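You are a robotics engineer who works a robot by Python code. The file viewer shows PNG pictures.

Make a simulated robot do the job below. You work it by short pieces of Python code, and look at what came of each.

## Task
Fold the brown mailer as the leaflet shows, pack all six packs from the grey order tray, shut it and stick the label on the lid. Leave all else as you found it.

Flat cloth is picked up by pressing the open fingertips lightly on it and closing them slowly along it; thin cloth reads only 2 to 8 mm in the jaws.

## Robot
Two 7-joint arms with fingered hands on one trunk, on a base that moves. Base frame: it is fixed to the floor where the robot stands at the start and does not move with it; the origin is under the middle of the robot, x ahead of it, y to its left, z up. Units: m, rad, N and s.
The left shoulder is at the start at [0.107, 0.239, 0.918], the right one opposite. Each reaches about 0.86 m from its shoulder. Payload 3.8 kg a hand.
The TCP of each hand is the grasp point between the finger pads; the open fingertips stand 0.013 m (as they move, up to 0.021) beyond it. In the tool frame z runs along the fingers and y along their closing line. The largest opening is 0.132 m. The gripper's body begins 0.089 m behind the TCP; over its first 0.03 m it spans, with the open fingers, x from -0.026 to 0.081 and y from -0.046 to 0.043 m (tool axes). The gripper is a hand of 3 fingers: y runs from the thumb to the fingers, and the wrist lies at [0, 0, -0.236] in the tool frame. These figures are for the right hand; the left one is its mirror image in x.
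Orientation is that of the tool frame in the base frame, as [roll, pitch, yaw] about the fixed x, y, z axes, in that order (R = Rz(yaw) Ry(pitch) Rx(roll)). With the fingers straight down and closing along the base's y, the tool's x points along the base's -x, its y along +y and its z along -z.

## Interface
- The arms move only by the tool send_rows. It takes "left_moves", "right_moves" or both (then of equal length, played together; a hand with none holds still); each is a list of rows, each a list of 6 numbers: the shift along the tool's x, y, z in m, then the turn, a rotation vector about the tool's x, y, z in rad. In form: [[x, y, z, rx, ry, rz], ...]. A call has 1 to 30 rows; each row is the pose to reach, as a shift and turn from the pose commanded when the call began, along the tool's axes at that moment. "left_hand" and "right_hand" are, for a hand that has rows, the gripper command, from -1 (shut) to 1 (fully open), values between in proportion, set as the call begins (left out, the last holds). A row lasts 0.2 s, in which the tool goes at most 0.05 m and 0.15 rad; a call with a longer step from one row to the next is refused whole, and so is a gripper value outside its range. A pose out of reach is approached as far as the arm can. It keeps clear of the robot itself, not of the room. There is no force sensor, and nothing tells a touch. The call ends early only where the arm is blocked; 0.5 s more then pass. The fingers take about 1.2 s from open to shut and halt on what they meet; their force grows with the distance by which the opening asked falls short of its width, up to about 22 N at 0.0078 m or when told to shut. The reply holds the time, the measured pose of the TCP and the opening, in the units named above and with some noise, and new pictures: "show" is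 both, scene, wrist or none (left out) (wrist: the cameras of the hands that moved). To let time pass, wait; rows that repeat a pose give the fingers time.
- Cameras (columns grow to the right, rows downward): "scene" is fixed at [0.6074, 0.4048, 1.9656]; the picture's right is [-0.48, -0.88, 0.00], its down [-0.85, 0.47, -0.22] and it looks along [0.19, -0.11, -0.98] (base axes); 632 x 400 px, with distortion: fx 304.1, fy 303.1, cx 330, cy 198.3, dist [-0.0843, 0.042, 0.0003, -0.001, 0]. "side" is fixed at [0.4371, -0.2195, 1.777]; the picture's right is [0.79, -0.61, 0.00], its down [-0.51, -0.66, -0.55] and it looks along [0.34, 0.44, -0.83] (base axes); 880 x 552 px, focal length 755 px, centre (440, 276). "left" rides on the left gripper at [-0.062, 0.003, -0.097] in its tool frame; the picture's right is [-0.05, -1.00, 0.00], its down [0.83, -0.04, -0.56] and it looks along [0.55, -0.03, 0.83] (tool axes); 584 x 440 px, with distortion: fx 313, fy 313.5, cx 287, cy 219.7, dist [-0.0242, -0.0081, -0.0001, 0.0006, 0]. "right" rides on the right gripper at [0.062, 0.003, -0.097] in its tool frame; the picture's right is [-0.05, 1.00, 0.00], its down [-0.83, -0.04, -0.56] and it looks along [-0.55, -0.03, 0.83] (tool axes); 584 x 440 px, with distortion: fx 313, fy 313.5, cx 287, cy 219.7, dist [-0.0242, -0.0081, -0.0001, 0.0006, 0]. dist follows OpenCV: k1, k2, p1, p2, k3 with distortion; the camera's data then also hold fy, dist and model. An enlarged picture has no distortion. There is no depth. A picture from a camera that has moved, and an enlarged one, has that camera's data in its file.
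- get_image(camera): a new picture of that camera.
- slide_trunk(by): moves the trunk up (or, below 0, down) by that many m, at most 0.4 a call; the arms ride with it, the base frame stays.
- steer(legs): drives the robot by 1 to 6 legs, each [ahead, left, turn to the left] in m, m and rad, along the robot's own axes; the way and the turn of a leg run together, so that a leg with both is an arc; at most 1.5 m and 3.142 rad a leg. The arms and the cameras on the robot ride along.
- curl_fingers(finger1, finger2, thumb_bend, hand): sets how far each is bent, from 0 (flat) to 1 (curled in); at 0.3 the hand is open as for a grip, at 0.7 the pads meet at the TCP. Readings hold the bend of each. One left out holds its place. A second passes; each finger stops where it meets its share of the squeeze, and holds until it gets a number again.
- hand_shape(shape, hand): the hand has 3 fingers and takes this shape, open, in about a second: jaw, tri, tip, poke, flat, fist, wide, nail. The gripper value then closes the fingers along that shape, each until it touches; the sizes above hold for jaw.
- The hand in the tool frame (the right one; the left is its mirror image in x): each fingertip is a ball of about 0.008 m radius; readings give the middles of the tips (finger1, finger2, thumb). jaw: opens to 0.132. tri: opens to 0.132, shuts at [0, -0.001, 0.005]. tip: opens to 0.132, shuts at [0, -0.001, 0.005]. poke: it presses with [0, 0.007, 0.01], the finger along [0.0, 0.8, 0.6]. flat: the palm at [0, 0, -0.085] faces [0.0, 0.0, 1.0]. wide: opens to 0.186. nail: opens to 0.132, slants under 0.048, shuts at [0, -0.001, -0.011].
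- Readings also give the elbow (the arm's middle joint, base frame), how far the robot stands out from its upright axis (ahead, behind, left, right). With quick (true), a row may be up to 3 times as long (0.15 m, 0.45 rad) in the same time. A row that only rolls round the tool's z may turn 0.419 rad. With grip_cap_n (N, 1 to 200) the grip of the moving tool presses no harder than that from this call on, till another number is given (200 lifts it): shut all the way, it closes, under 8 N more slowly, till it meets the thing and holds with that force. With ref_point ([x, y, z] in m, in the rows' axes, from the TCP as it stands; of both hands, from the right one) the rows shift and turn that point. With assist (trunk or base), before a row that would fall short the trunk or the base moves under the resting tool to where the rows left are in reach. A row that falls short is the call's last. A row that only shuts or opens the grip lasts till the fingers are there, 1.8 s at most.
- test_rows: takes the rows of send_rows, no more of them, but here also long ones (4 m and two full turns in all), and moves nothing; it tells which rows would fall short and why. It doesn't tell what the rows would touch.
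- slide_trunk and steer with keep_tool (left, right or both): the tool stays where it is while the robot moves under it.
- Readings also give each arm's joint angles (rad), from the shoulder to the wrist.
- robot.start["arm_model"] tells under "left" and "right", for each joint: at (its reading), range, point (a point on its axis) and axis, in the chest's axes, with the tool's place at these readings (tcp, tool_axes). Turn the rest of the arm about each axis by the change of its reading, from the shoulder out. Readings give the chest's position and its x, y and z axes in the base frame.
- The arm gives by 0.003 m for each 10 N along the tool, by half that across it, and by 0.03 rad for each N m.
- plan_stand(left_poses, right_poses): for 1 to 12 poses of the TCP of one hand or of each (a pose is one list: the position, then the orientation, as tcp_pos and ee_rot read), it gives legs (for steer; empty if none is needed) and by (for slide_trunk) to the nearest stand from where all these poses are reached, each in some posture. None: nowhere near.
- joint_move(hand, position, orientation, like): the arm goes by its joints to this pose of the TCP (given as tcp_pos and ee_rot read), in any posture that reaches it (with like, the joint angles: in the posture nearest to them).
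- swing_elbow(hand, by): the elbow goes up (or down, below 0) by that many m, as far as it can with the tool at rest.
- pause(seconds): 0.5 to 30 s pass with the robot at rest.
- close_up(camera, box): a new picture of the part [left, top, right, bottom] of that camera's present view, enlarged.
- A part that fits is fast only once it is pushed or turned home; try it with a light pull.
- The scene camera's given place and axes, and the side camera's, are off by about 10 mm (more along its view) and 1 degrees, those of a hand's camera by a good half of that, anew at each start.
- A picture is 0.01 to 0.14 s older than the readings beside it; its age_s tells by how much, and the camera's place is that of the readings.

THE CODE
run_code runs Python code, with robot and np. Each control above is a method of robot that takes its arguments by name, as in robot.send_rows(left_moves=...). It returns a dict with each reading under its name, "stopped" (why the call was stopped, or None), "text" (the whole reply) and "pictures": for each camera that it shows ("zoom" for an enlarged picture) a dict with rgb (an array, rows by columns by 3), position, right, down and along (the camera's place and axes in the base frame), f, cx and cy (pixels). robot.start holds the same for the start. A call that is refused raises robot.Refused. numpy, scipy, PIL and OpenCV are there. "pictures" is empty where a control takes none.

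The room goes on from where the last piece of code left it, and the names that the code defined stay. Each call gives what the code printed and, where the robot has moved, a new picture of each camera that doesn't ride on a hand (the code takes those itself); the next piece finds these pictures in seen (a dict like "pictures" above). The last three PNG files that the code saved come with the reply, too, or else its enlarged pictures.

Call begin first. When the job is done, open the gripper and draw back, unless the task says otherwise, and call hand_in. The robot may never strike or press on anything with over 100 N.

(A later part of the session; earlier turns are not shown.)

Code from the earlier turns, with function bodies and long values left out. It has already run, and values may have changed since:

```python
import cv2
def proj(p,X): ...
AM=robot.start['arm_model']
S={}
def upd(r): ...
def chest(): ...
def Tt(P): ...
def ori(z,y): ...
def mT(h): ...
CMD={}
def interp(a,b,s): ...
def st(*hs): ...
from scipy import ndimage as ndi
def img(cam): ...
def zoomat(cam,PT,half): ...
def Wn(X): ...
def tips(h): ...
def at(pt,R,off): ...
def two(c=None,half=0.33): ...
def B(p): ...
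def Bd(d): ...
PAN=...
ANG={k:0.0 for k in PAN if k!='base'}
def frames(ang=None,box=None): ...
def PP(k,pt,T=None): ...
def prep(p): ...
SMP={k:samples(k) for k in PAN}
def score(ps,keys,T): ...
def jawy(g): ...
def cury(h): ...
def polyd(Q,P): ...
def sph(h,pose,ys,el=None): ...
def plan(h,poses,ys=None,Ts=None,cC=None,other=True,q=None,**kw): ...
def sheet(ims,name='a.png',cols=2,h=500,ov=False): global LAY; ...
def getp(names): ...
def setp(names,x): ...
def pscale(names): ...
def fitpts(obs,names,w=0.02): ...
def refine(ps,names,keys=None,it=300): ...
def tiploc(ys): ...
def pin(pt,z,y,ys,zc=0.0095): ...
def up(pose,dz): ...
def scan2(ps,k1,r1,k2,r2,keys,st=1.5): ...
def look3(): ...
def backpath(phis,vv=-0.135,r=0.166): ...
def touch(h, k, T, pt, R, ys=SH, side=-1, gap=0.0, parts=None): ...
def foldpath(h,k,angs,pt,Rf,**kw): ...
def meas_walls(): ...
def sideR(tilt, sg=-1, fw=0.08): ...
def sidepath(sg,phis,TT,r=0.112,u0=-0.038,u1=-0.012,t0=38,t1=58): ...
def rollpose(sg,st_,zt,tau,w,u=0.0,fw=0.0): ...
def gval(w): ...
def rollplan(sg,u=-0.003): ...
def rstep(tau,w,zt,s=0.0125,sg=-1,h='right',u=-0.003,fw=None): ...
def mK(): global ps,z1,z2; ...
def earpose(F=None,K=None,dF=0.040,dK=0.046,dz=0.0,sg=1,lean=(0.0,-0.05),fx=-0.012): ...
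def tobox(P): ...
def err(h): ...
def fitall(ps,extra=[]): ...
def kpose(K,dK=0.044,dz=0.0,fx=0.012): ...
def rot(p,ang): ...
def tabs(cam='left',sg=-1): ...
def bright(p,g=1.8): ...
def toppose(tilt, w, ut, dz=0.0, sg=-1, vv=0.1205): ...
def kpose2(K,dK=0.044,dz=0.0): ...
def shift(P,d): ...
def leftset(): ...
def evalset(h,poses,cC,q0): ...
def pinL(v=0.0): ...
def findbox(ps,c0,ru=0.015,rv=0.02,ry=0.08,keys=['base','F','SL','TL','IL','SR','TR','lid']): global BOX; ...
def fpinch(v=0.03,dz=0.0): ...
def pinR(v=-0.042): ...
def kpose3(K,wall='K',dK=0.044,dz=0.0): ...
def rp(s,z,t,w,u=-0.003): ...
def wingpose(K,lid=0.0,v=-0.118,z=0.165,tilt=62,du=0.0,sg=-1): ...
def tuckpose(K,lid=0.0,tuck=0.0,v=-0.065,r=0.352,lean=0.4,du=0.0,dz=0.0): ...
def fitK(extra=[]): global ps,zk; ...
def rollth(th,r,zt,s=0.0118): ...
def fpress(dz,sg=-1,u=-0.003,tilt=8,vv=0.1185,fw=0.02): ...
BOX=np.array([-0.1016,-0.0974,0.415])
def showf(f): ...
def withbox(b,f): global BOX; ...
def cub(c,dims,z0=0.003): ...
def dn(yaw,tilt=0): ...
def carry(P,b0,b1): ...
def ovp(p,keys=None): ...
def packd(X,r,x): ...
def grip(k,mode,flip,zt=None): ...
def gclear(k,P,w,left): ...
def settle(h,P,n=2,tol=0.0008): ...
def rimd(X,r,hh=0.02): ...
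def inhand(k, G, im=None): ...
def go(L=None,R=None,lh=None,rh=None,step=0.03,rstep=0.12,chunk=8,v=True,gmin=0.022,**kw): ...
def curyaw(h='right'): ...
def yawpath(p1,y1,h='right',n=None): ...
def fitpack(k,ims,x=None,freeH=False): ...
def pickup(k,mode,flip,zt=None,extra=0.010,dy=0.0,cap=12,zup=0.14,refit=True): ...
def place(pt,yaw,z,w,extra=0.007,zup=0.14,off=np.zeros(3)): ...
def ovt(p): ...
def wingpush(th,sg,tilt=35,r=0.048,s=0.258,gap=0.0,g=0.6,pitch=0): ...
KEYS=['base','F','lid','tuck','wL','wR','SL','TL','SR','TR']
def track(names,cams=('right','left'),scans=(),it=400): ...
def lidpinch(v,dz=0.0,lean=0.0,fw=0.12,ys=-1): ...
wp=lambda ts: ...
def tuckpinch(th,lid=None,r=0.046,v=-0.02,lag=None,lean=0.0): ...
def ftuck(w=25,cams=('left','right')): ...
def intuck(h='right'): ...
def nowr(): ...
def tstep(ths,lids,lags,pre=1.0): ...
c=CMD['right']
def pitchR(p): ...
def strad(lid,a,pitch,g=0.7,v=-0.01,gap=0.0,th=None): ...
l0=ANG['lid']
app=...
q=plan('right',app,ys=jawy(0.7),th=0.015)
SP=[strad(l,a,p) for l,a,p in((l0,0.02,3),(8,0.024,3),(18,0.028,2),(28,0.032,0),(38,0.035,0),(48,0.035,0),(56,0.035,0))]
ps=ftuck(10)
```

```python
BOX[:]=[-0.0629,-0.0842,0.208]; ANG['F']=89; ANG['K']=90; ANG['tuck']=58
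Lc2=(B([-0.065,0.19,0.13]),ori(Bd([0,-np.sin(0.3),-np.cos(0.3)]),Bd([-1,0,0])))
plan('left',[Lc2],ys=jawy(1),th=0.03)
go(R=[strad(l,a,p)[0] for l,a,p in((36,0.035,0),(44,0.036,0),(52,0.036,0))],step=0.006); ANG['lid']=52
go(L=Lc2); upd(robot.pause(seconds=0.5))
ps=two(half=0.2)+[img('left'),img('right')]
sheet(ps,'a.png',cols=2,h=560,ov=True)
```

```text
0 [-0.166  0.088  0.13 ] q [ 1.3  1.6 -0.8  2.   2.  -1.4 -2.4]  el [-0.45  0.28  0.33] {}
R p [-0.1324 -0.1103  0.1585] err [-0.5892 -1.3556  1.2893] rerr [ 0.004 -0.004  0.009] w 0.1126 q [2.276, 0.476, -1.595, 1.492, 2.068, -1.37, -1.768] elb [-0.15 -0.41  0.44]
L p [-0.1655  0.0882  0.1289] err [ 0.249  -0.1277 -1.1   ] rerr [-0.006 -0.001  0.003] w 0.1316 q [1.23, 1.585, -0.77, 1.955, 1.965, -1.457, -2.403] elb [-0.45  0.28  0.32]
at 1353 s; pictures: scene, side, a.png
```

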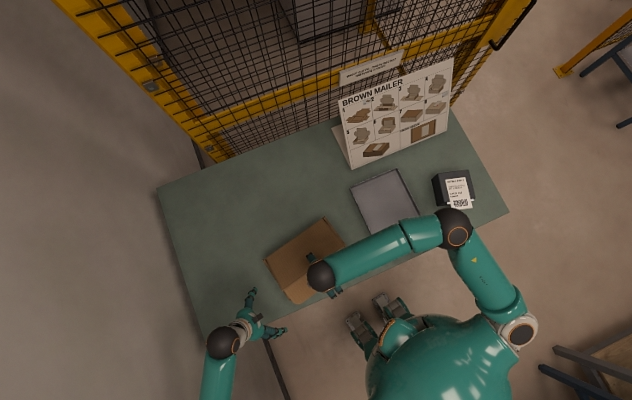

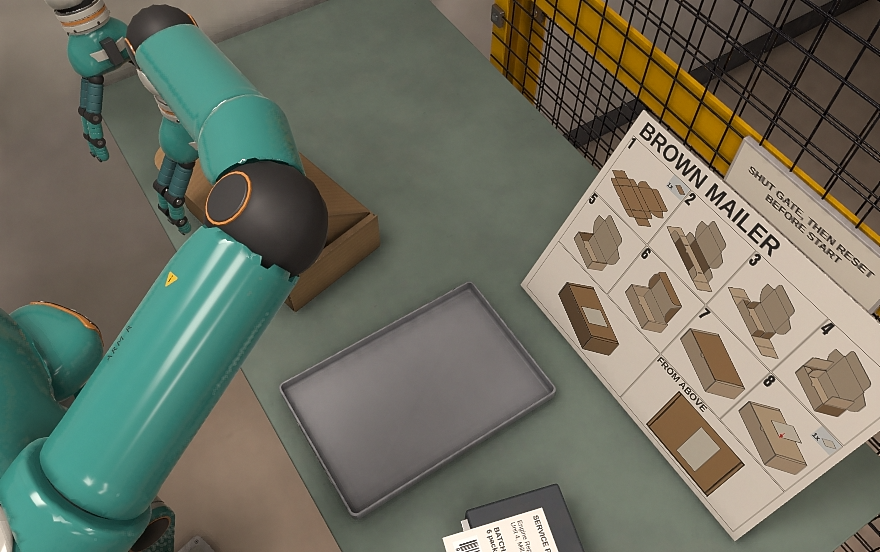

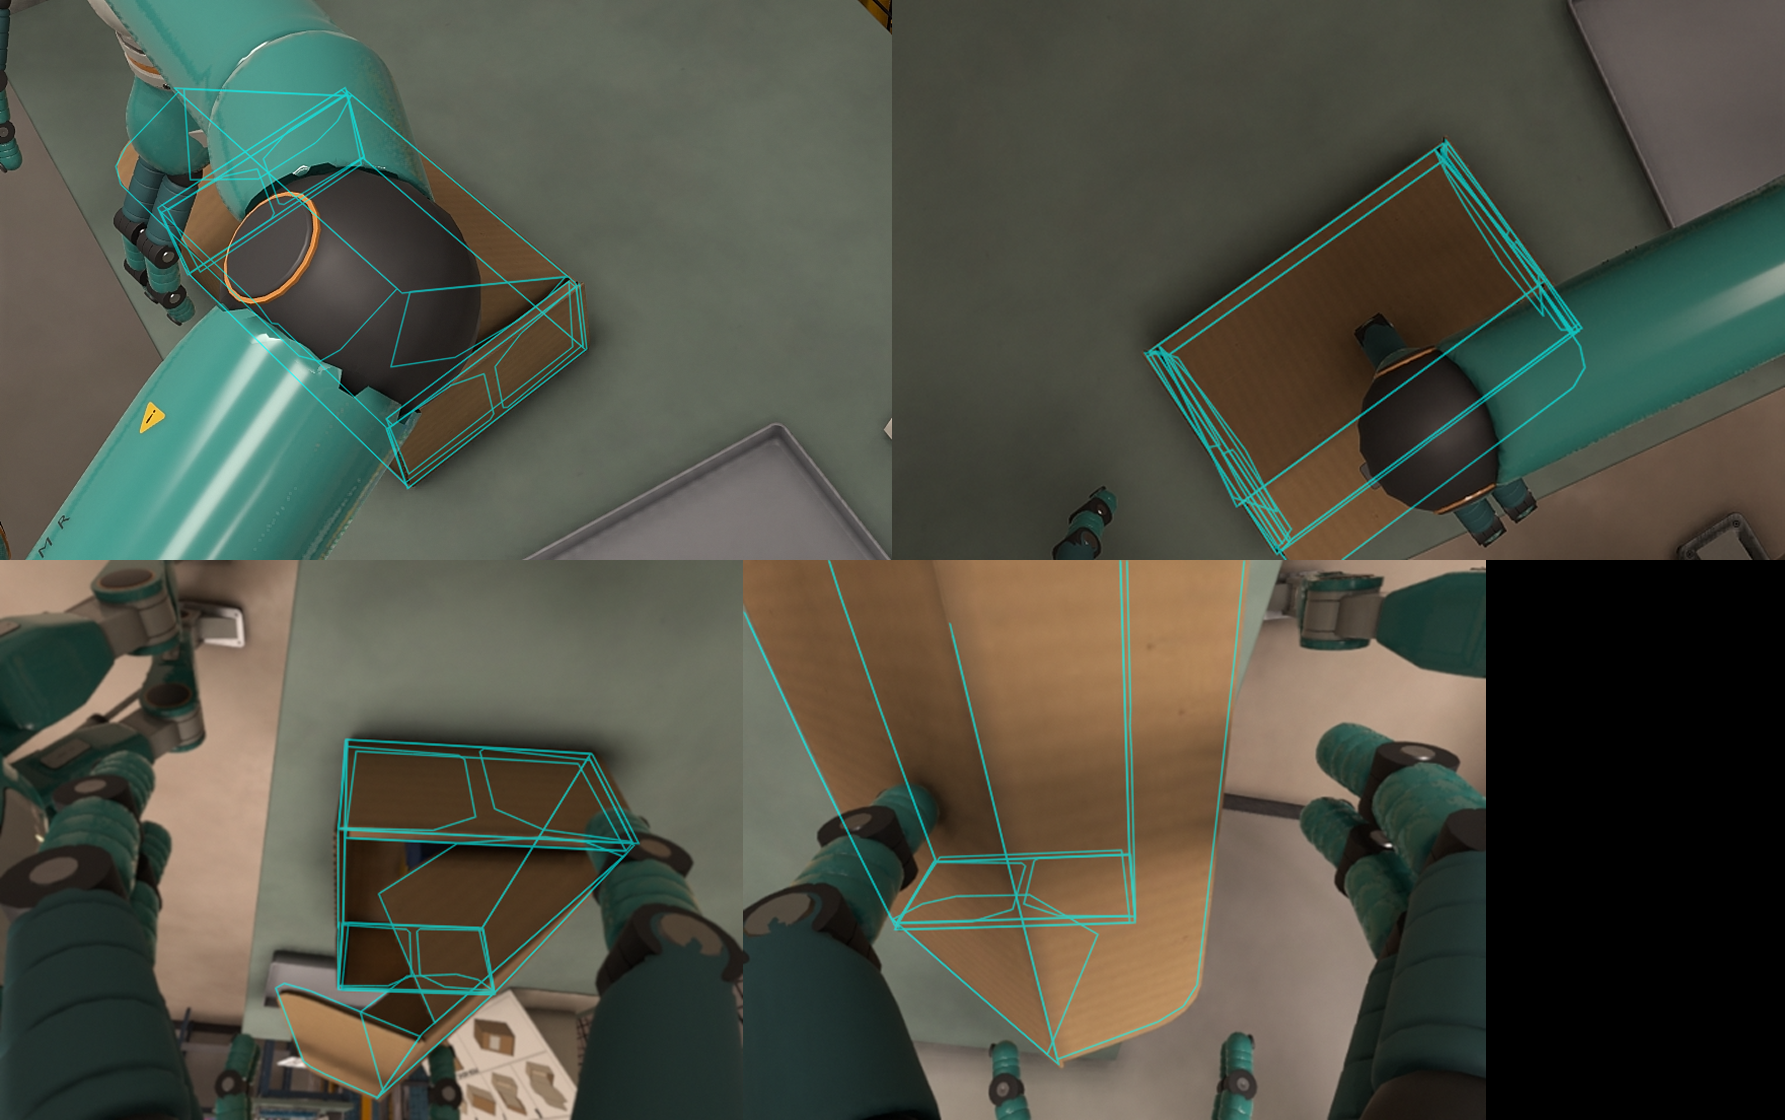

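```python
def strad2(lid,th,a,b,v=-0.01,gap=0.0,sq=0.0):
    T=frames({**ANG,'lid':lid,'tuck':th}); c=PP('lid',[0.304-a,v,-0.009],T); f=PP('tuck',[0.304+b,v,-(0.009+gap)],T)
    d=tobox(f)[0]-tobox(c)[0]; D=np.linalg.norm(d); p=np.degrees(np.arctan2(-d[2],-d[0])); w=D-0.017
    g=gval(w); return at(c,pitchR(p),[0,jawy(g)[1],0.004]),gval(w-sq),p,w,T
for l,t in ((52,58),(52,70),(52,82),(52,93),(52,103),(62,103),(72,103)):
    P,g,p,w,T=strad2(l,t,0.036,0.04); print(l,t,round(p,1),round(w,4),'tip',np.round(tobox(PP('tuck',[0.371,0,0],T))[0],4),end=' '); plan('right',[P],ys=jawy(g),Ts=[T],th=0.006)
go(R=[strad(52,0.036,p)[0] for p in (-5,-11)],step=0.006,rstep=0.05,v=False)
for w in (0.099,0.087,0.075,0.063):
    P=strad(52,0.036,-11,g=gval(w))[0]; go(R=[P,P],rh=gval(w),v=False)
upd(robot.pause(seconds=0.5)); st('right'); print(intuck())
def lid_tuck(w=10,wl=5):
    ps=[zoomat('left',B([-0.04,0.08,0.11]),0.11),img('right'),zoomat('scene',B([0,0,0.1]),0.2),zoomat('side',B([0,0,0.1]),0.2)]
    l0,t0=ANG['lid'],ANG['tuck']; best=(-1,)
    for l in np.arange(l0-wl,l0+wl+.1,1.0):
        for t in np.arange(t0-w,t0+w+.1,1.5):
            s=score(ps[:3],['lid','tuck'],frames({**ANG,'lid':l,'tuck':t}))
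            if s>best[0]: best=(s,l,t)
    ANG['lid'],ANG['tuck']=float(best[1]),float(best[2]); refine(ps[:3],['lid','tuck'],keys=['lid','tuck','wL'],it=80); return ps
ps=lid_tuck()
sheet(ps[:2],'a.png',cols=2,h=640,ov=True)
```

```text
52 58 -7.5 0.0582 tip [-0.1046  0.      0.145 ] 0 [-0.105 -0.103  0.162] q [ 2.2  0.4 -1.6  1.2  2.2 -1.5 -2. ]  el [-0.15 -0.39  0.41] {'ttip>lid': 0, 'ftip>tuck': -1}
52 70 -1.2 0.0556 tip [-0.0985 -0.      0.1324] 0 [-0.104 -0.103  0.158] q [ 2.2  0.4 -1.6  1.3  2.1 -1.4 -1.9]  el [-0.15 -0.4   0.43] {'ttip>lid': 0, 'ftip>tuck': -1}
52 82 5.2 0.0522 tip [-0.0899  0.      0.1213] 0 [-0.103 -0.103  0.154] q [ 2.3  0.5 -1.6  1.4  2.  -1.3 -1.8]  el [-0.16 -0.4   0.44] {'ttip>lid': 0, 'ftip>tuck': -1}
52 93 11.0 0.0484 tip [-0.0801  0.      0.113 ] 0 [-0.101 -0.102  0.15 ] q [ 2.3  0.5 -1.7  1.5  1.9 -1.3 -1.7]  el [-0.16 -0.4   0.45] {'ttip>lid': 0, 'ftip>tuck': -1}
52 103 16.4 0.0445 tip [-0.07    0.      0.1072] 0 [-0.099 -0.102  0.148] q [ 2.3  0.5 -1.7  1.6  1.8 -1.2 -1.6]  el [-0.16 -0.4   0.45] {'ttip>lid': 0, 'ftip>tuck': -1}
62 103 26.4 0.0445 tip [-0.0735 -0.      0.0809] 0 [-0.11  -0.104  0.126] q [ 2.3  0.5 -1.7  1.8  1.6 -1.2 -1.3]  el [-0.16 -0.4   0.45] {'ttip>lid': 0, 'ftip>tuck': -1}
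72 103 36.4 0.0445 tip [-0.0724  0.      0.0544] 0 [-0.117 -0.106  0.103] q [ 2.3  0.4 -1.7  1.9  1.3 -1.3 -1.1]  el [-0.16 -0.38  0.43] {'ftip>F': -1, 'fD>F': 4, 'ttip>lid': 0, 'ftip>tuck': -1}
R p [-0.1082 -0.1035  0.1652] err [-1.9357  0.0815  0.3351] rerr [ 0.004 -0.005  0.002] w 0.0695 q [2.197, 0.382, -1.566, 1.154, 2.197, -1.562, -1.99] elb [-0.15 -0.38  0.41]
[[ 0.0432 -0.022  -0.0152]
 [ 0.0437  0.0025 -0.0151]
 [-0.0304 -0.0099  0.0293]]
{'lid': 50.33, 'tuck': 57.2031} 36.1
at 1358 s; pictures: scene, side, a.png
```

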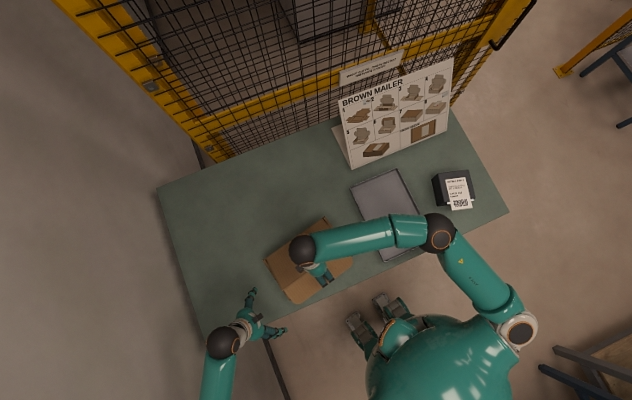

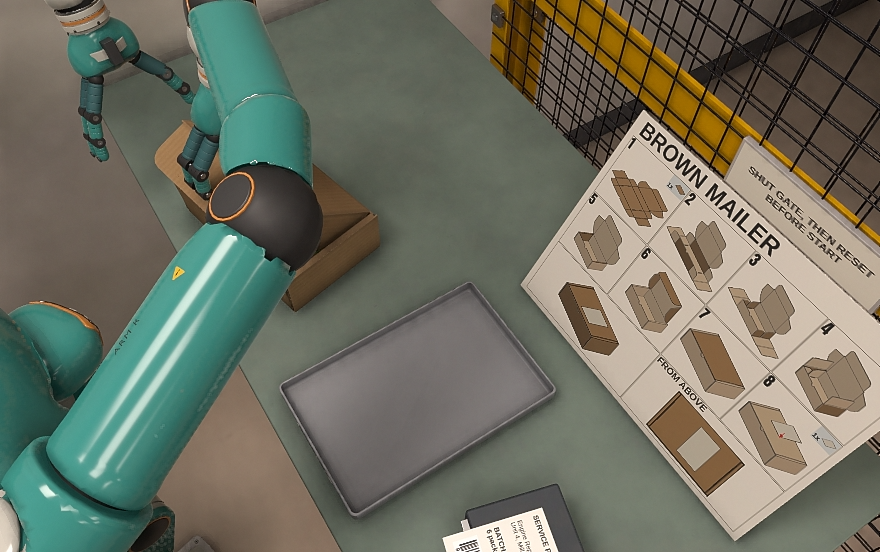

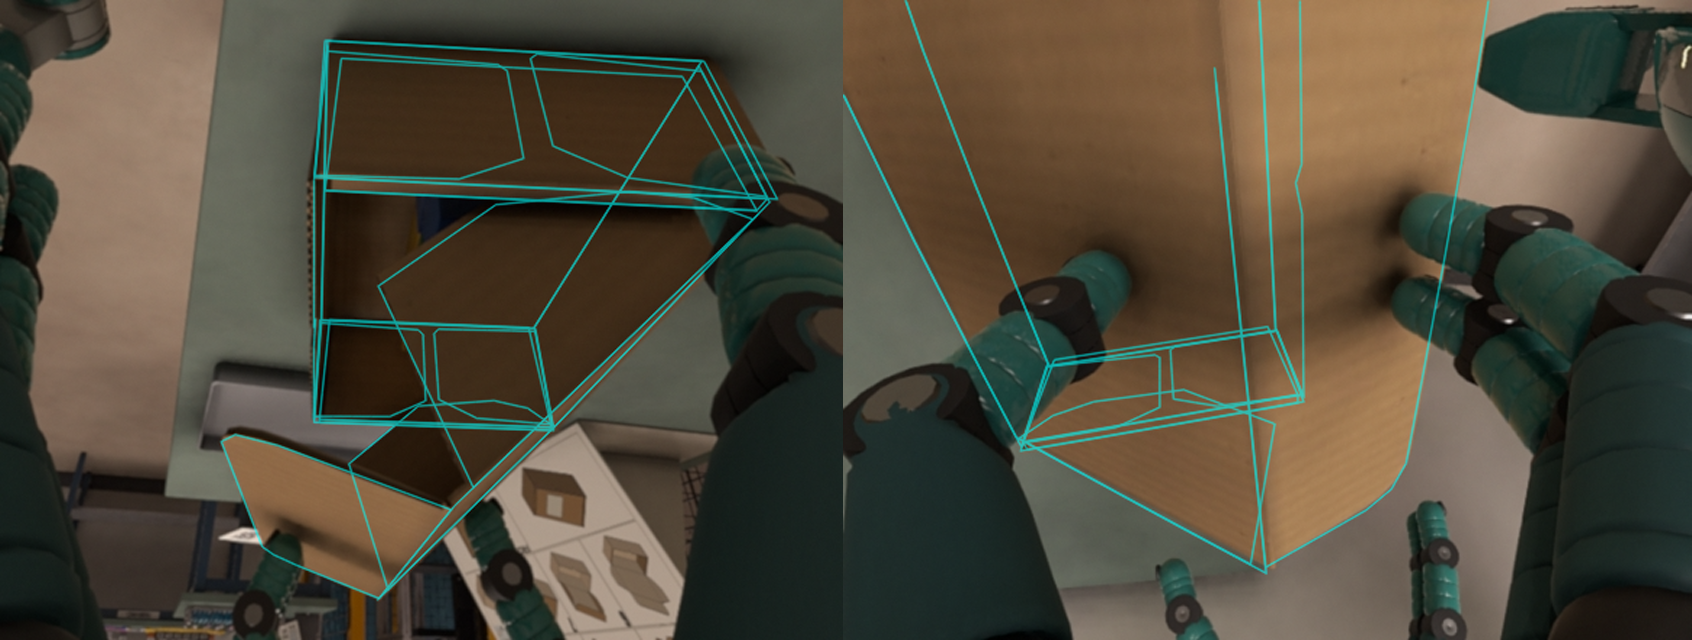

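```python
print(S['right_fingertips'])
def sgo(l,t,a=0.036,b=0.04,sq=0.004,n=2,grip=True,**kw):
    P,g,p,w,T=strad2(l,t,a,b,sq=sq); c=CMD['right']
    go(R=[interp(c,P,(i+1)/n) for i in range(n)],rh=g if grip else None,v=False,step=0.006,rstep=0.06,**kw); ANG['lid']=l; ANG['tuck']=t
    print('cmd w',round(w-sq,4),'w',S['right_width'],'err',np.round((mT('right')[0]-P[0])*1000,1))
sgo(52,60,sq=0.001); sgo(52,72,sq=0.002); sgo(53,85,sq=0.003)
upd(robot.pause(seconds=0.5)); ps=lid_tuck(14); print(intuck(),S['right_fingertips'])
sheet(ps[:2],'a.png',cols=2,h=640,ov=True)
```

```text
[[0.0124, 0.0389, 0.0051], [-0.0121, 0.0392, 0.0055], [0.0005, -0.0471, 0.0058]]
cmd w 0.0568 w 0.056 err [-2.3 -0.2 -0.4]
cmd w 0.0531 w 0.0503 err [-3.1  0.3  0.5]
cmd w 0.0482 w 0.0487 err [-1.7  0.1  1.6]
{'lid': 54.8678, 'tuck': 77.9099} 31.8
[[ 0.0356 -0.0214 -0.0074]
 [ 0.0364  0.0023 -0.0075]
 [-0.0183 -0.0097  0.0307]] [[0.0117, 0.0327, 0.0047], [-0.012, 0.0333, 0.0051], [0.0003, -0.0333, 0.0048]]
at 1362 s; pictures: scene, side, a.png
```

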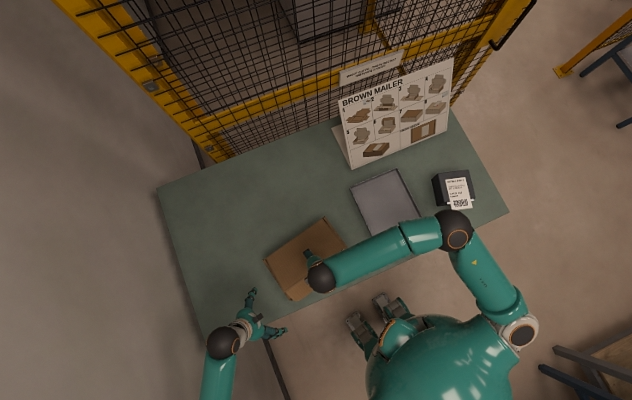

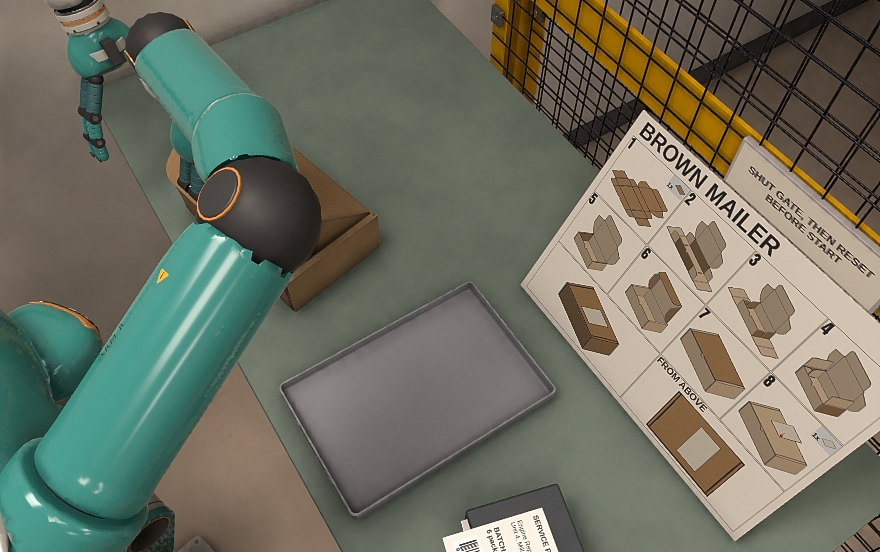

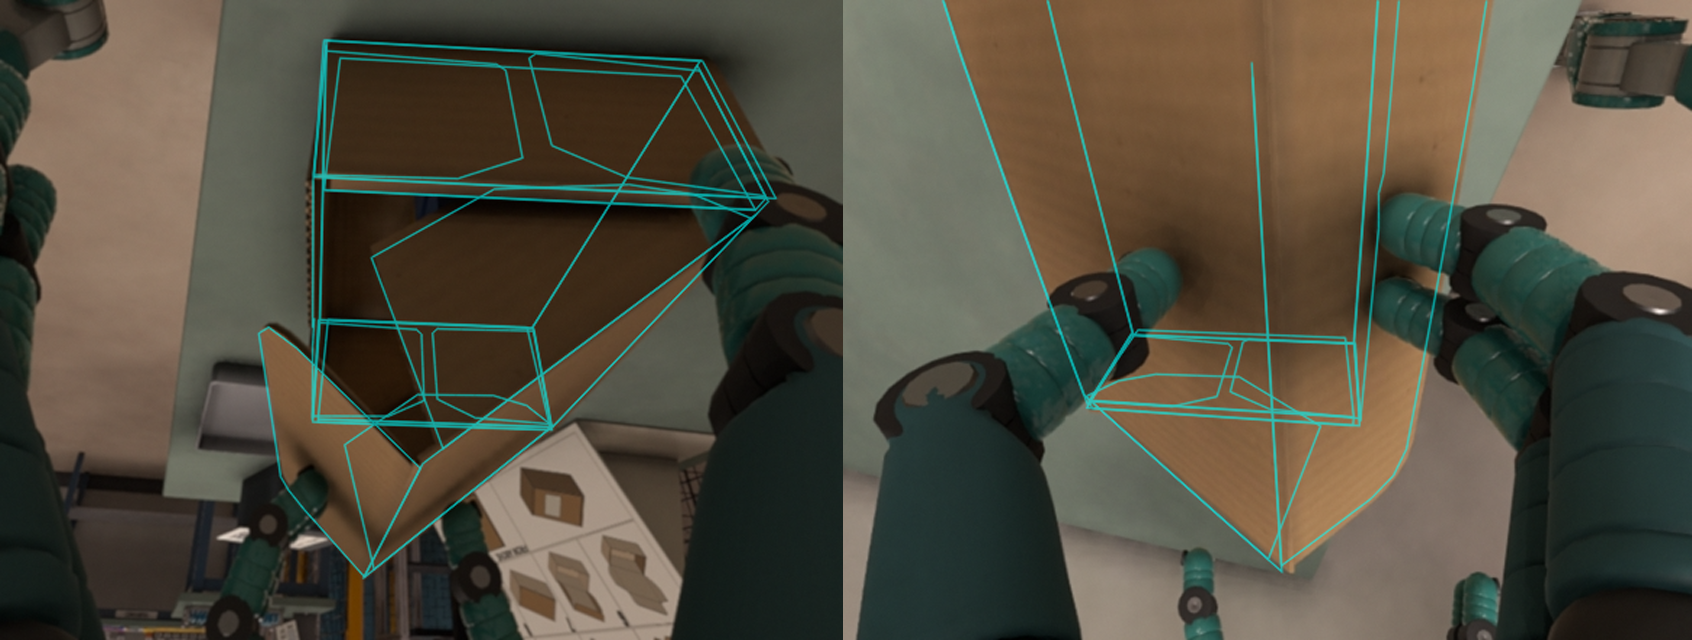

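```python
sgo(55,96,a=0.036,b=0.038,sq=0.003,n=3); sgo(56,104,a=0.036,b=0.038,sq=0.003,n=2)
upd(robot.pause(seconds=0.5)); ANG['tuck']=96; ps=lid_tuck(14); print(intuck(),S['right_fingertips'])
print('tip',tobox(PP('tuck',[0.371,0,0])))
sheet(ps[:2],'a.png',cols=2,h=640,ov=True)
```

```text
cmd w 0.0429 w 0.0447 err [-2.7  0.8  0.4]
cmd w 0.0398 w 0.0413 err [-2.1 -1.7  0.8]
{'lid': 56.6601, 'tuck': 96.298} 28.4
[[ 0.038  -0.0228 -0.0048]
 [ 0.0382  0.0004 -0.005 ]
 [-0.0046 -0.0107  0.0329]] [[0.0116, 0.0285, 0.0058], [-0.0116, 0.0287, 0.006], [-0.0003, -0.0284, 0.004]]
tip [[-0.0794  0.      0.0981]]
at 1364 s; pictures: scene, side, a.png
```

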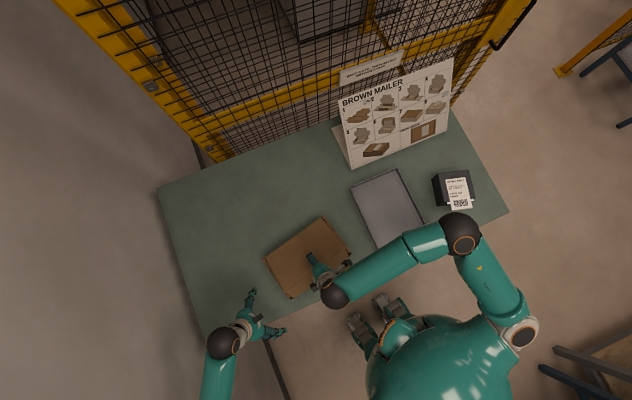

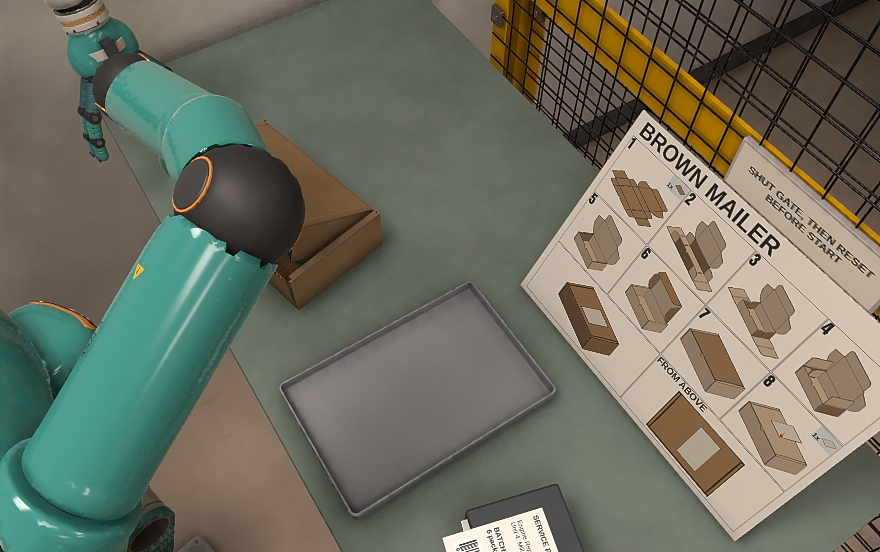

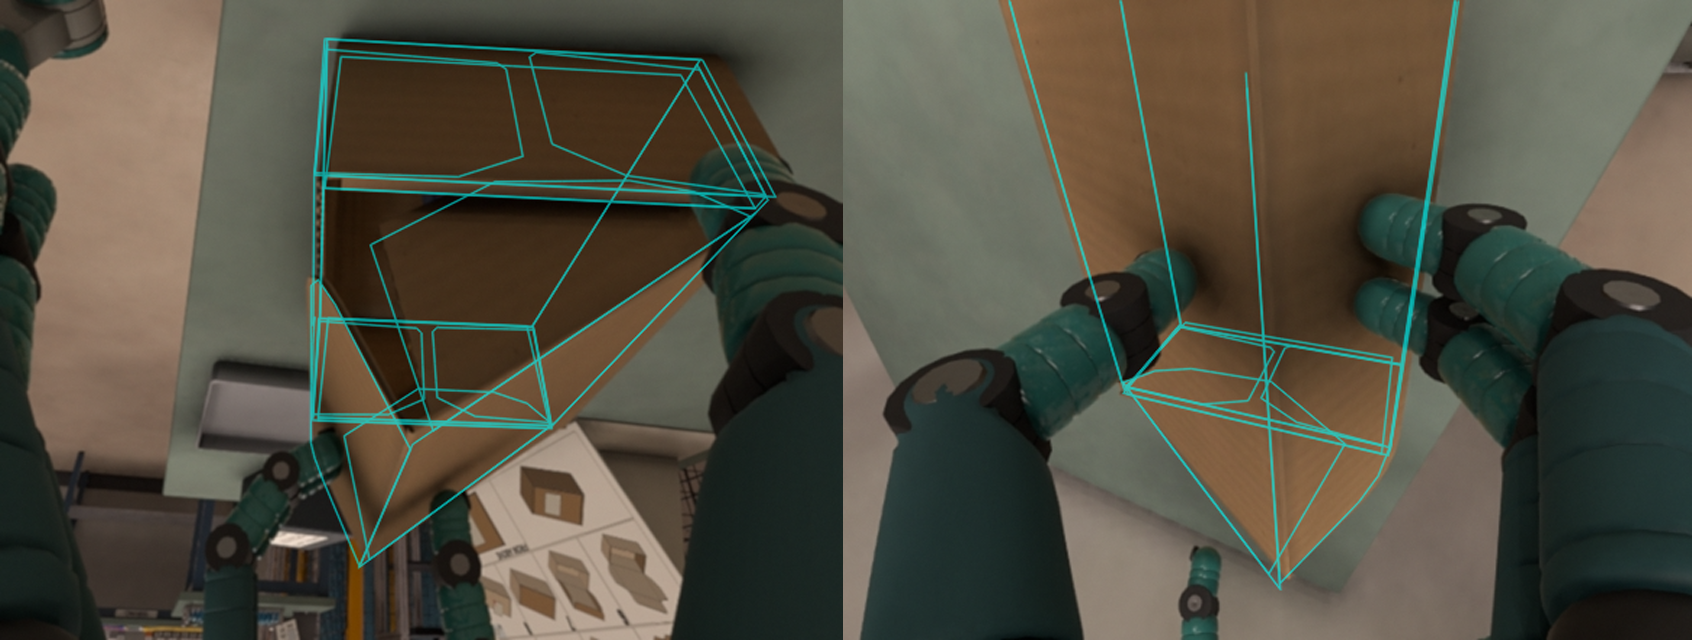

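```python
for k in ['base','K','SL','TL','IL','SR','TR']: print(k,PAN[k])
ps=[zoomat('left',B([-0.02,0.08,0.09]),0.13),img('right'),zoomat('scene',B([0,0,0.1]),0.17),zoomat('side',B([0,-0.05,0.08]),0.13)]
sheet([bright(p,1.5) for p in ps],'a.png',cols=2,h=600)
```

```text
base (None, None, None, [(-0.0785, 0.1245), (0.0785, 0.1245), (0.0785, -0.1245), (-0.0785, -0.1245)])
K ('base', (0.0785, 0), (1, 0), [(0.0785, 0.122), (0.1515, 0.122), (0.1515, -0.122), (0.0785, -0.122)])
SL ('base', (0, 0.1245), (0, 1), [(-0.0795, 0.1245), (-0.0795, 0.198), (0.0795, 0.198), (0.0795, 0.1245)])
TL ('SL', (0, 0.198), (0, 1), [(-0.076, 0.198), (-0.076, 0.2045), (0.076, 0.2045), (0.076, 0.198)])
IL ('TL', (0, 0.2045), (0, 1), [(-0.076, 0.2045), (-0.0725, 0.2755), (0.0725, 0.2755), (0.076, 0.2045)])
SR ('base', (0, -0.1245), (0, -1), [(-0.0795, -0.1245), (-0.0795, -0.198), (0.0795, -0.198), (0.0795, -0.1245)])
TR ('SR', (0, -0.198), (0, -1), [(-0.076, -0.198), (-0.076, -0.2045), (0.076, -0.2045), (0.076, -0.198)])
at 1364 s; pictures: a.png
```

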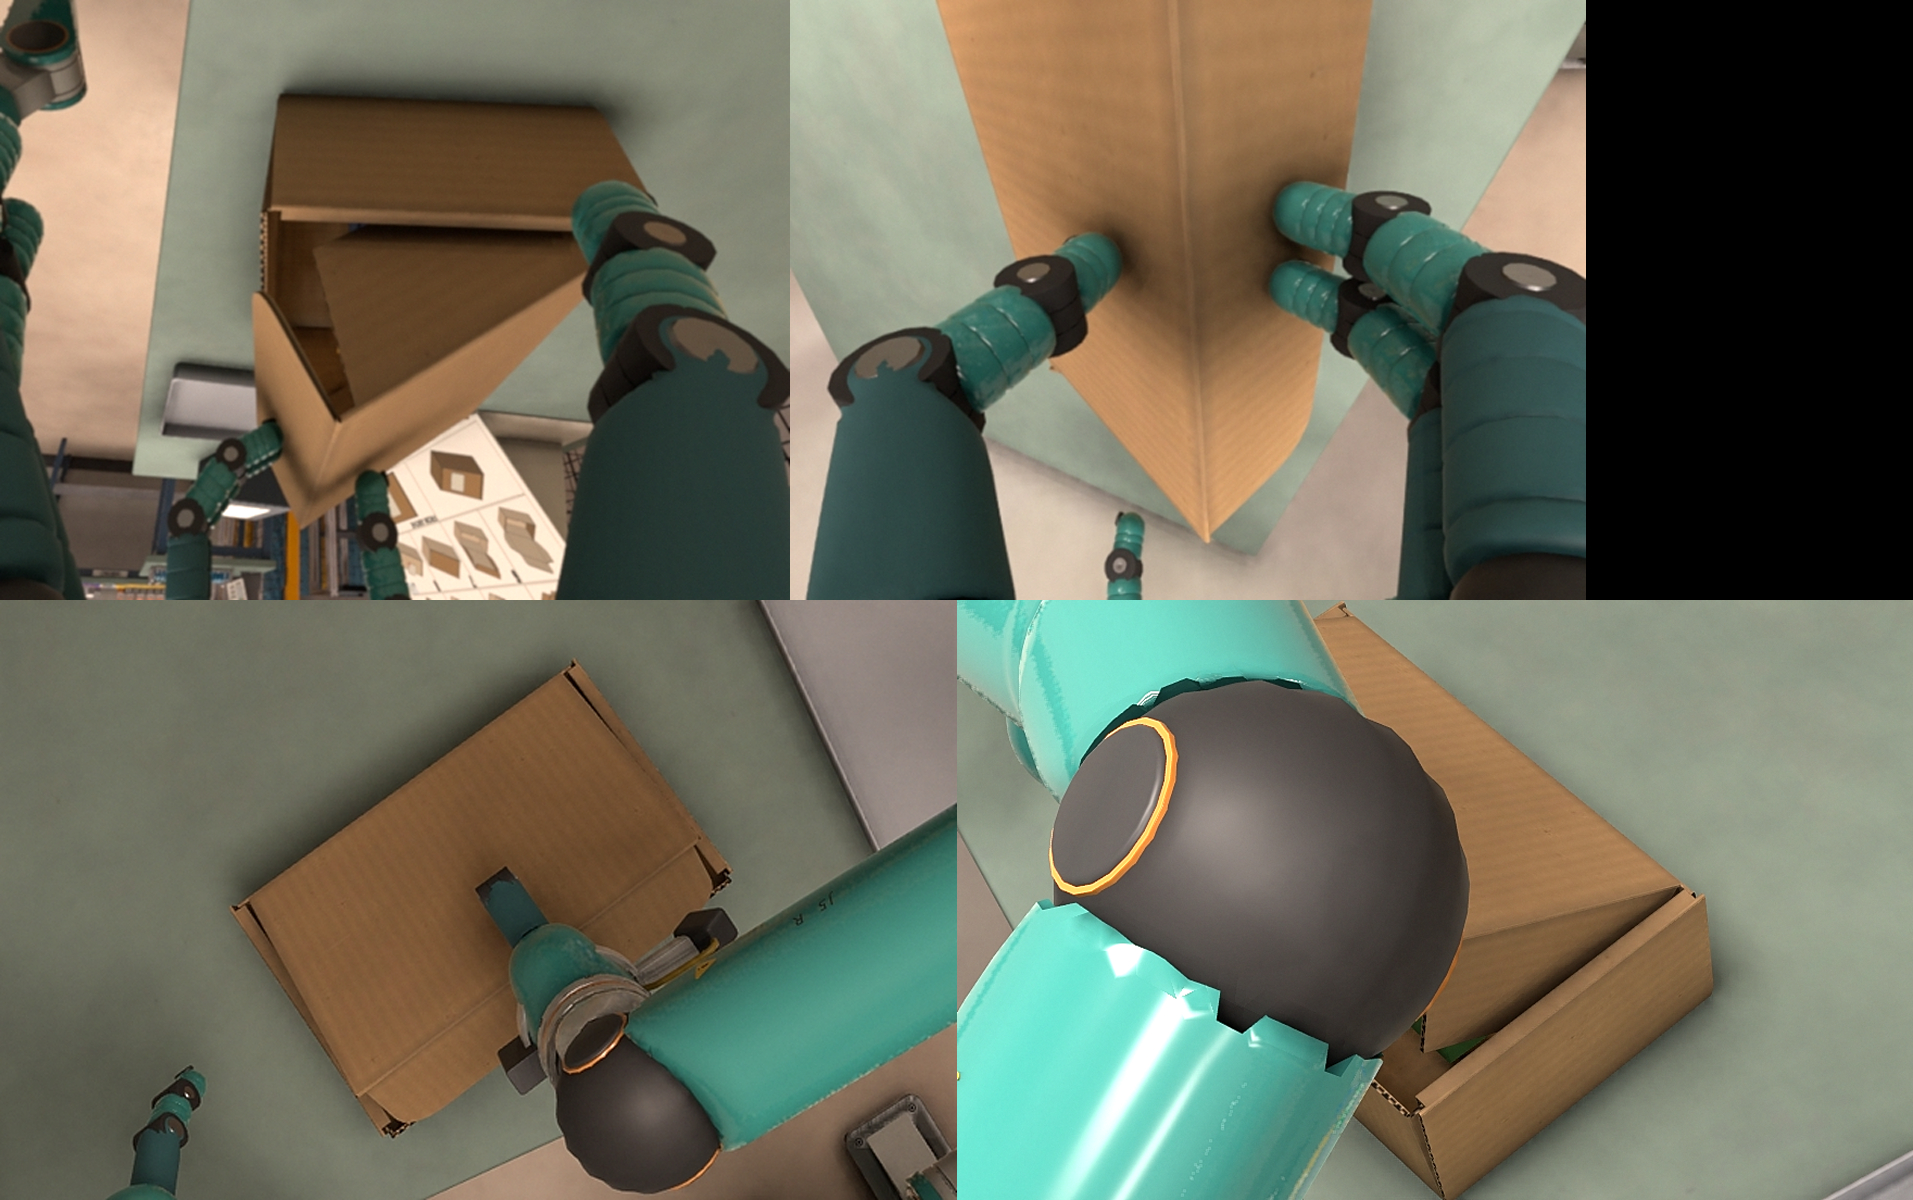

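```python
OCC=['F','K','lid','tuck','wL','wR','SL','SR','TL','TR','IL','IR']
def visible(p,X,T):
    o=Tt(p['position']); vis=np.ones(len(X),bool); d=X-o; L_=np.linalg.norm(d,axis=1)
    for k in OCC:
        M=T[k]; ol=(o-M[:3,3])@M[:3,:3]; dl=d@M[:3,:3]; s=-ol[2]/(dl[:,2]+1e-12); Q=ol+dl*s[:,None]; Q[:,2]=0
        m=(s>0)&((1-s)*L_>0.006)
        if m.any(): vis[np.where(m)[0][polyd(Q[m],PAN[k][3])<1e-6]]=False
    for h in('left','right'):
        nm,C,r=sph(h,mT(h),cury(h),Tt(S[h+'_elbow'])); el=Tt(S[h+'_elbow']); c_,C_=chest(); sh=Tt(c_+C_@np.array(AM[h]['point'][1]))
        C=np.vstack([C,el+(sh-el)*np.linspace(0,1,8)[:,None]]); r=np.r_[r,np.full(8,0.06)]; keep=np.linalg.norm(C-o,axis=1)>r+0.012
        C=C[keep]; r=r[keep]; u_=d/L_[:,None]; t=(C-o)@u_.T; dist=np.sqrt(np.maximum(((C-o)**2).sum(1)[:,None]-t**2,0))
        vis&=~((dist<r[:,None]+0.002)&(t>0)&(t<L_[None])).any(0)
    return vis
def score2(ps,keys,T,V):
    X=np.vstack([PP(k,SMP[k][0],T) for k in keys]); X2=np.vstack([PP(k,SMP[k][0]+0.001*SMP[k][1],T) for k in keys]); tot=0
    for p,vi in zip(ps,V):
        if not vi.any(): continue
        uv=proj(p,Wn(X[vi])); t=proj(p,Wn(X2[vi]))-uv; t/=np.linalg.norm(t,axis=1,keepdims=True)+1e-9
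        c=[uv[:,1],uv[:,0]]; gx=ndi.map_coordinates(p['gx'],c,order=1); gy=ndi.map_coordinates(p['gy'],c,order=1); nr=ndi.map_coordinates(p['near'],c,order=1)
        g=np.maximum(abs(-t[:,1]*gx+t[:,0]*gy)-0.5*abs(t[:,0]*gx+t[:,1]*gy),0); tot+=(np.minimum(g,0.12)*nr).sum()
    return tot
def visall(ps,keys):
    T=frames(); X=np.vstack([PP(k,SMP[k][0],T) for k in keys]); V=[]
    for p in ps:
        prep(p); xy=Wn(X)-p['position']; dep=xy@p['along']; V.append(visible(p,X,T)&(dep>0.02)&(np.hypot(xy@p['right'],xy@p['down'])<1.4*dep))
    return X,V
def refine2(ps,names,keys=KEYS,starts=((0,),),it=350):
    from scipy.optimize import minimize
    x0=getp(names); sc=pscale(names); X,V=visall(ps,keys); n=len(names); best=None
    def f(x): setp(names,x0+x*sc); return -score2(ps,keys,frames(),V)
    for s0 in starts:
        z=np.zeros(n); z[:len(s0)]=s0
        r=minimize(f,z,method='Nelder-Mead',options=dict(initial_simplex=z+np.vstack([np.zeros(n),np.eye(n)]),maxfev=it,xatol=0.05,fatol=0.02))
        if best is None or r.fun<best.fun: best=r
    f(best.x); print(dict(zip(names,np.round(getp(names),4).tolist())),round(-best.fun,1))
def ov2(ps,keys=KEYS):
    X,V=visall(ps,keys); out=[]
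    for p,vi in zip(ps,V):
        im=bright(p,1.4).copy()
        if vi.any():
            for u_,v_ in proj(p,Wn(X[vi])): cv2.circle(im,(int(u_*16),int(v_*16)),14,(0,255,255),-1,cv2.LINE_AA,4)
        out.append(im)
    return out
BOX[:2]+=Bd([0.005,0,0])[:2]; ANG['tuck']=92; ANG['lid']=58; ANG['F']=87.5
refine2(ps,['u','v','yaw'],keys=['SL','SR','TL','TR'],starts=((0,),(1,),(-1,)))
refine2(ps,['lid','tuck'],keys=['lid','tuck','wL','wR'],starts=((0,0),(1,-2),(-1,2),(1,2)))
refine2(ps,['u','v','yaw','F','K','lid','tuck','wL','wR'],it=600)
print(intuck()); print('tip',tobox(PP('tuck',[0.371,0,0])),'Ftop',tobox(PP('F',[-0.151,0,0])))
sheet(ov2(ps),'a.png',cols=2,h=600)
```

```text
{'u': -0.0568, 'v': -0.082, 'yaw': 0.2241} 26.5
{'lid': 58.7718, 'tuck': 89.5767} 24.8
{'u': -0.0564, 'v': -0.0835, 'yaw': 0.222, 'F': 88.7743, 'K': 90.1533, 'lid': 58.7107, 'tuck': 89.7404, 'wL': 98.0624, 'wR': 97.3159} 75.0
[[ 0.0358 -0.0211 -0.0075]
 [ 0.0359  0.0021 -0.0073]
 [-0.0096 -0.0098  0.0271]]
tip [[-0.0871  0.      0.0957]] Ftop [[-0.0801 -0.      0.0735]]
at 1364 s; pictures: a.png
```

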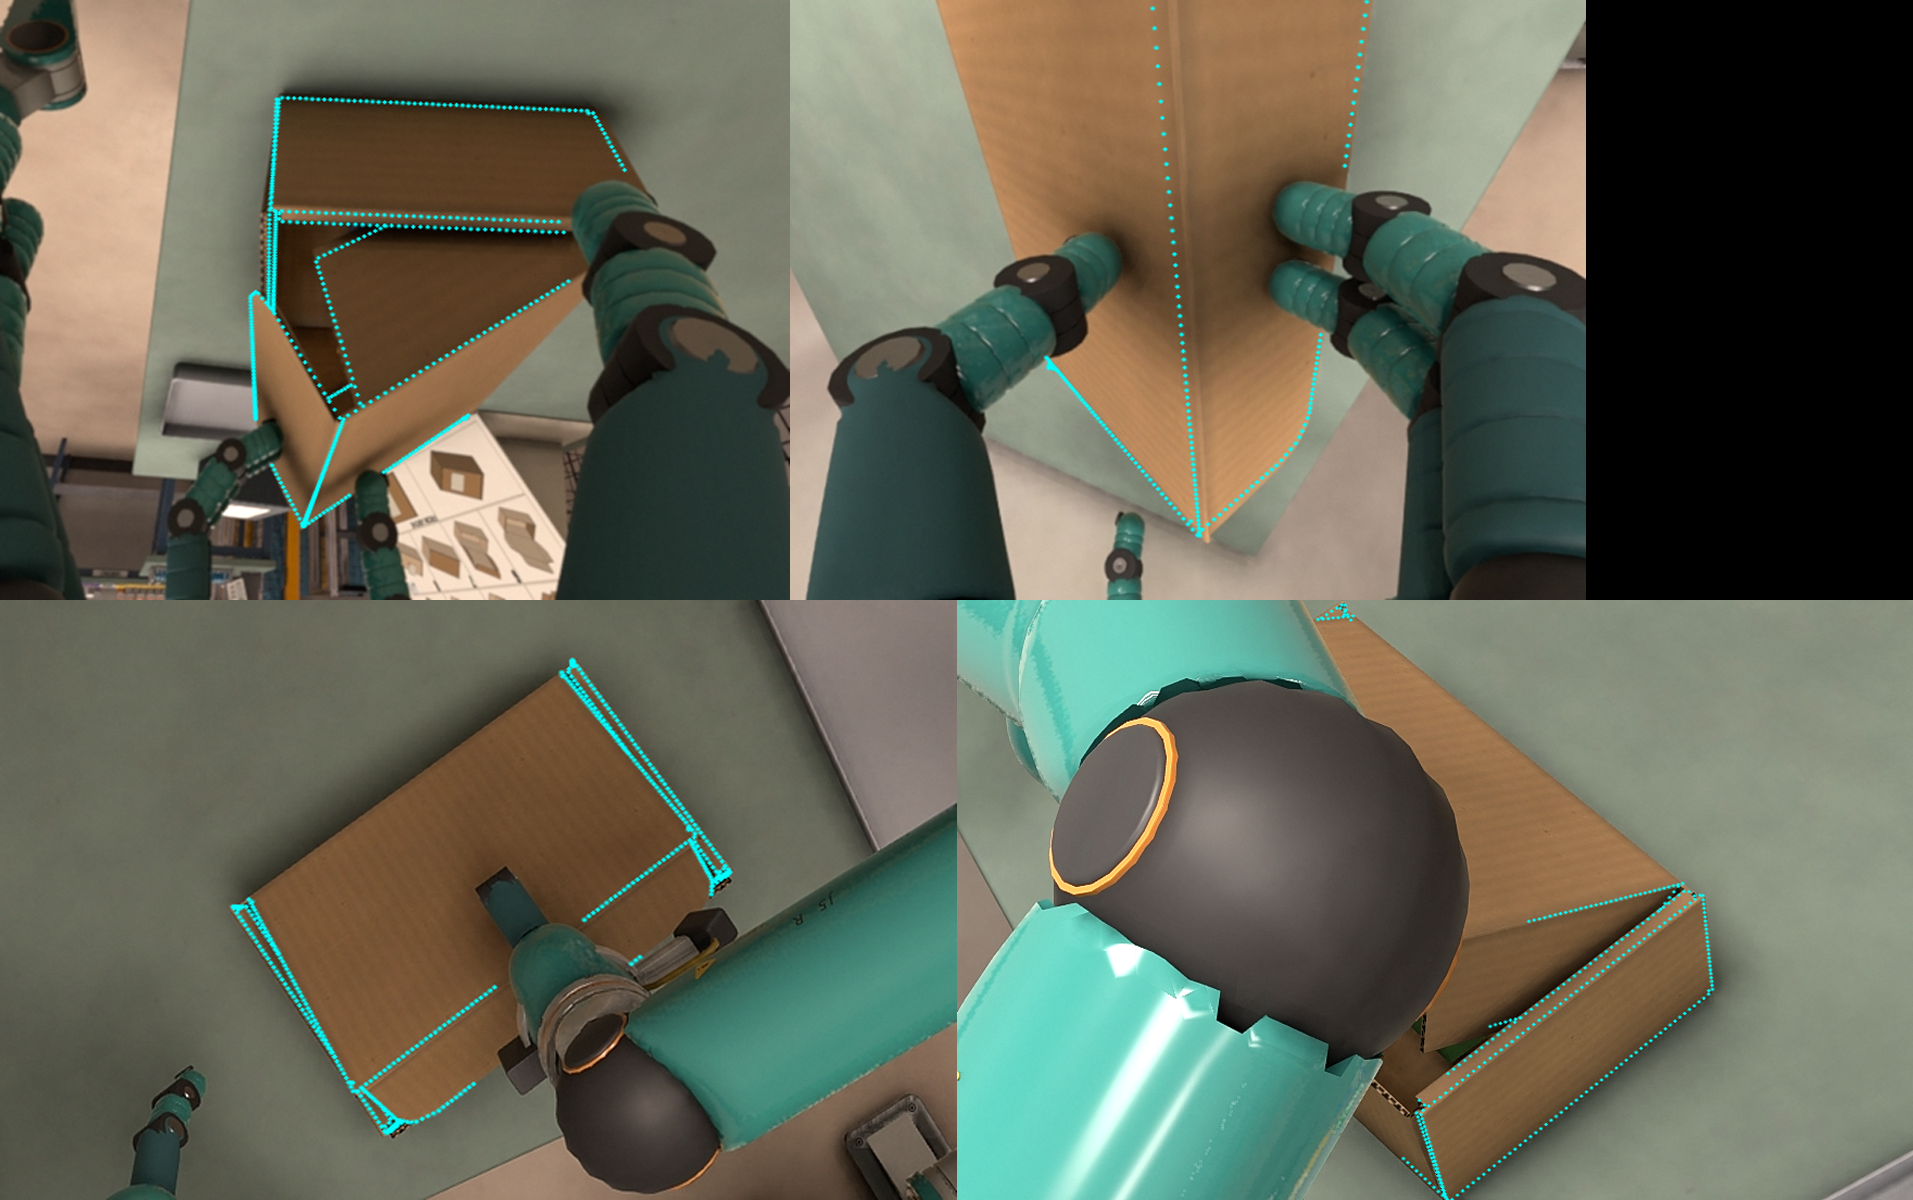

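```python
ANG['F']=86.8
def look2(names=('u','v','yaw','lid','tuck'),st_=((0,0),(1,-2),(-1,2),(1,2),(-1,-2))):
    ps=[zoomat('left',B([-0.03,0.08,0.09]),0.12),img('right'),zoomat('scene',B([0,0,0.1]),0.17),zoomat('side',B([0,-0.05,0.08]),0.13)]
    refine2(ps,['u','v','yaw'],keys=['SL','SR','TL','TR'],starts=((0,),(1.5,),(-1.5,)),it=120)
    refine2(ps,['lid','tuck'],keys=['lid','tuck','wL','wR'],starts=[tuple(np.array(s)*1.5) for s in st_],it=80)
    refine2(ps,list(names),it=300)
    T=frames()['lid']; th=(tips('right')[2]-T[:3,3])@T[:3,:3]
    print('fingers',intuck()[:2].mean(0).round(4),'thumb a',round(0.304-th[0],4),round(th[2],4),'tip',tobox(PP('tuck',[0.371,0,0]))[0].round(4)); return ps
sgo(56,72,a=0.03,b=0.04,sq=0.0,n=3); sgo(55,56,a=0.04,b=0.047,sq=-0.004,n=3); sgo(55,54,a=0.052,b=0.053,sq=-0.004,n=3)
upd(robot.pause(seconds=0.5)); ANG['tuck']=58; ps=look2()
sgo(55,62,a=0.052,b=0.053,sq=0.0); sgo(55,75,a=0.052,b=0.053,sq=0.001,n=3); sgo(55,88,a=0.052,b=0.053,sq=0.002,n=3)
upd(robot.pause(seconds=0.5)); ANG['tuck']=84; ps=look2()
sheet(ov2(ps[:2]),'a.png',cols=2,h=640)
```

```text
cmd w 0.0505 w 0.0511 err [-0.9 -0.6  0.6]
cmd w 0.0723 w 0.0721 err [-1.8 -1.4  0.3]
cmd w 0.0887 w 0.0896 err [-2.   0.4  0.8]
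{'u': -0.0579, 'v': -0.0821, 'yaw': 0.2198} 19.9
{'lid': 52.8008, 'tuck': 63.7416} 33.5
{'u': -0.0569, 'v': -0.0834, 'yaw': 0.2259, 'lid': 52.8832, 'tuck': 63.0612} 71.7
fingers [ 0.0587 -0.0093 -0.0139] thumb a 0.0544 -0.0074 tip [-0.1037  0.      0.1362]
cmd w 0.0823 w 0.0787 err [-2.4 -1.5  0.2]
cmd w 0.0763 w 0.0685 err [-1.  -0.9  0. ]
cmd w 0.069 w 0.07 err [-0.8 -2.   0.8]
{'u': -0.0576, 'v': -0.0819, 'yaw': 0.2185} 17.2
{'lid': 57.8874, 'tuck': 80.9016} 25.3
{'u': -0.0581, 'v': -0.0838, 'yaw': 0.2211, 'lid': 57.5702, 'tuck': 82.7321} 61.3
fingers [ 0.0469 -0.0122 -0.0077] thumb a 0.05 -0.0123 tip [-0.0933  0.      0.1038]
at 1374 s; pictures: scene, side, a.png
```

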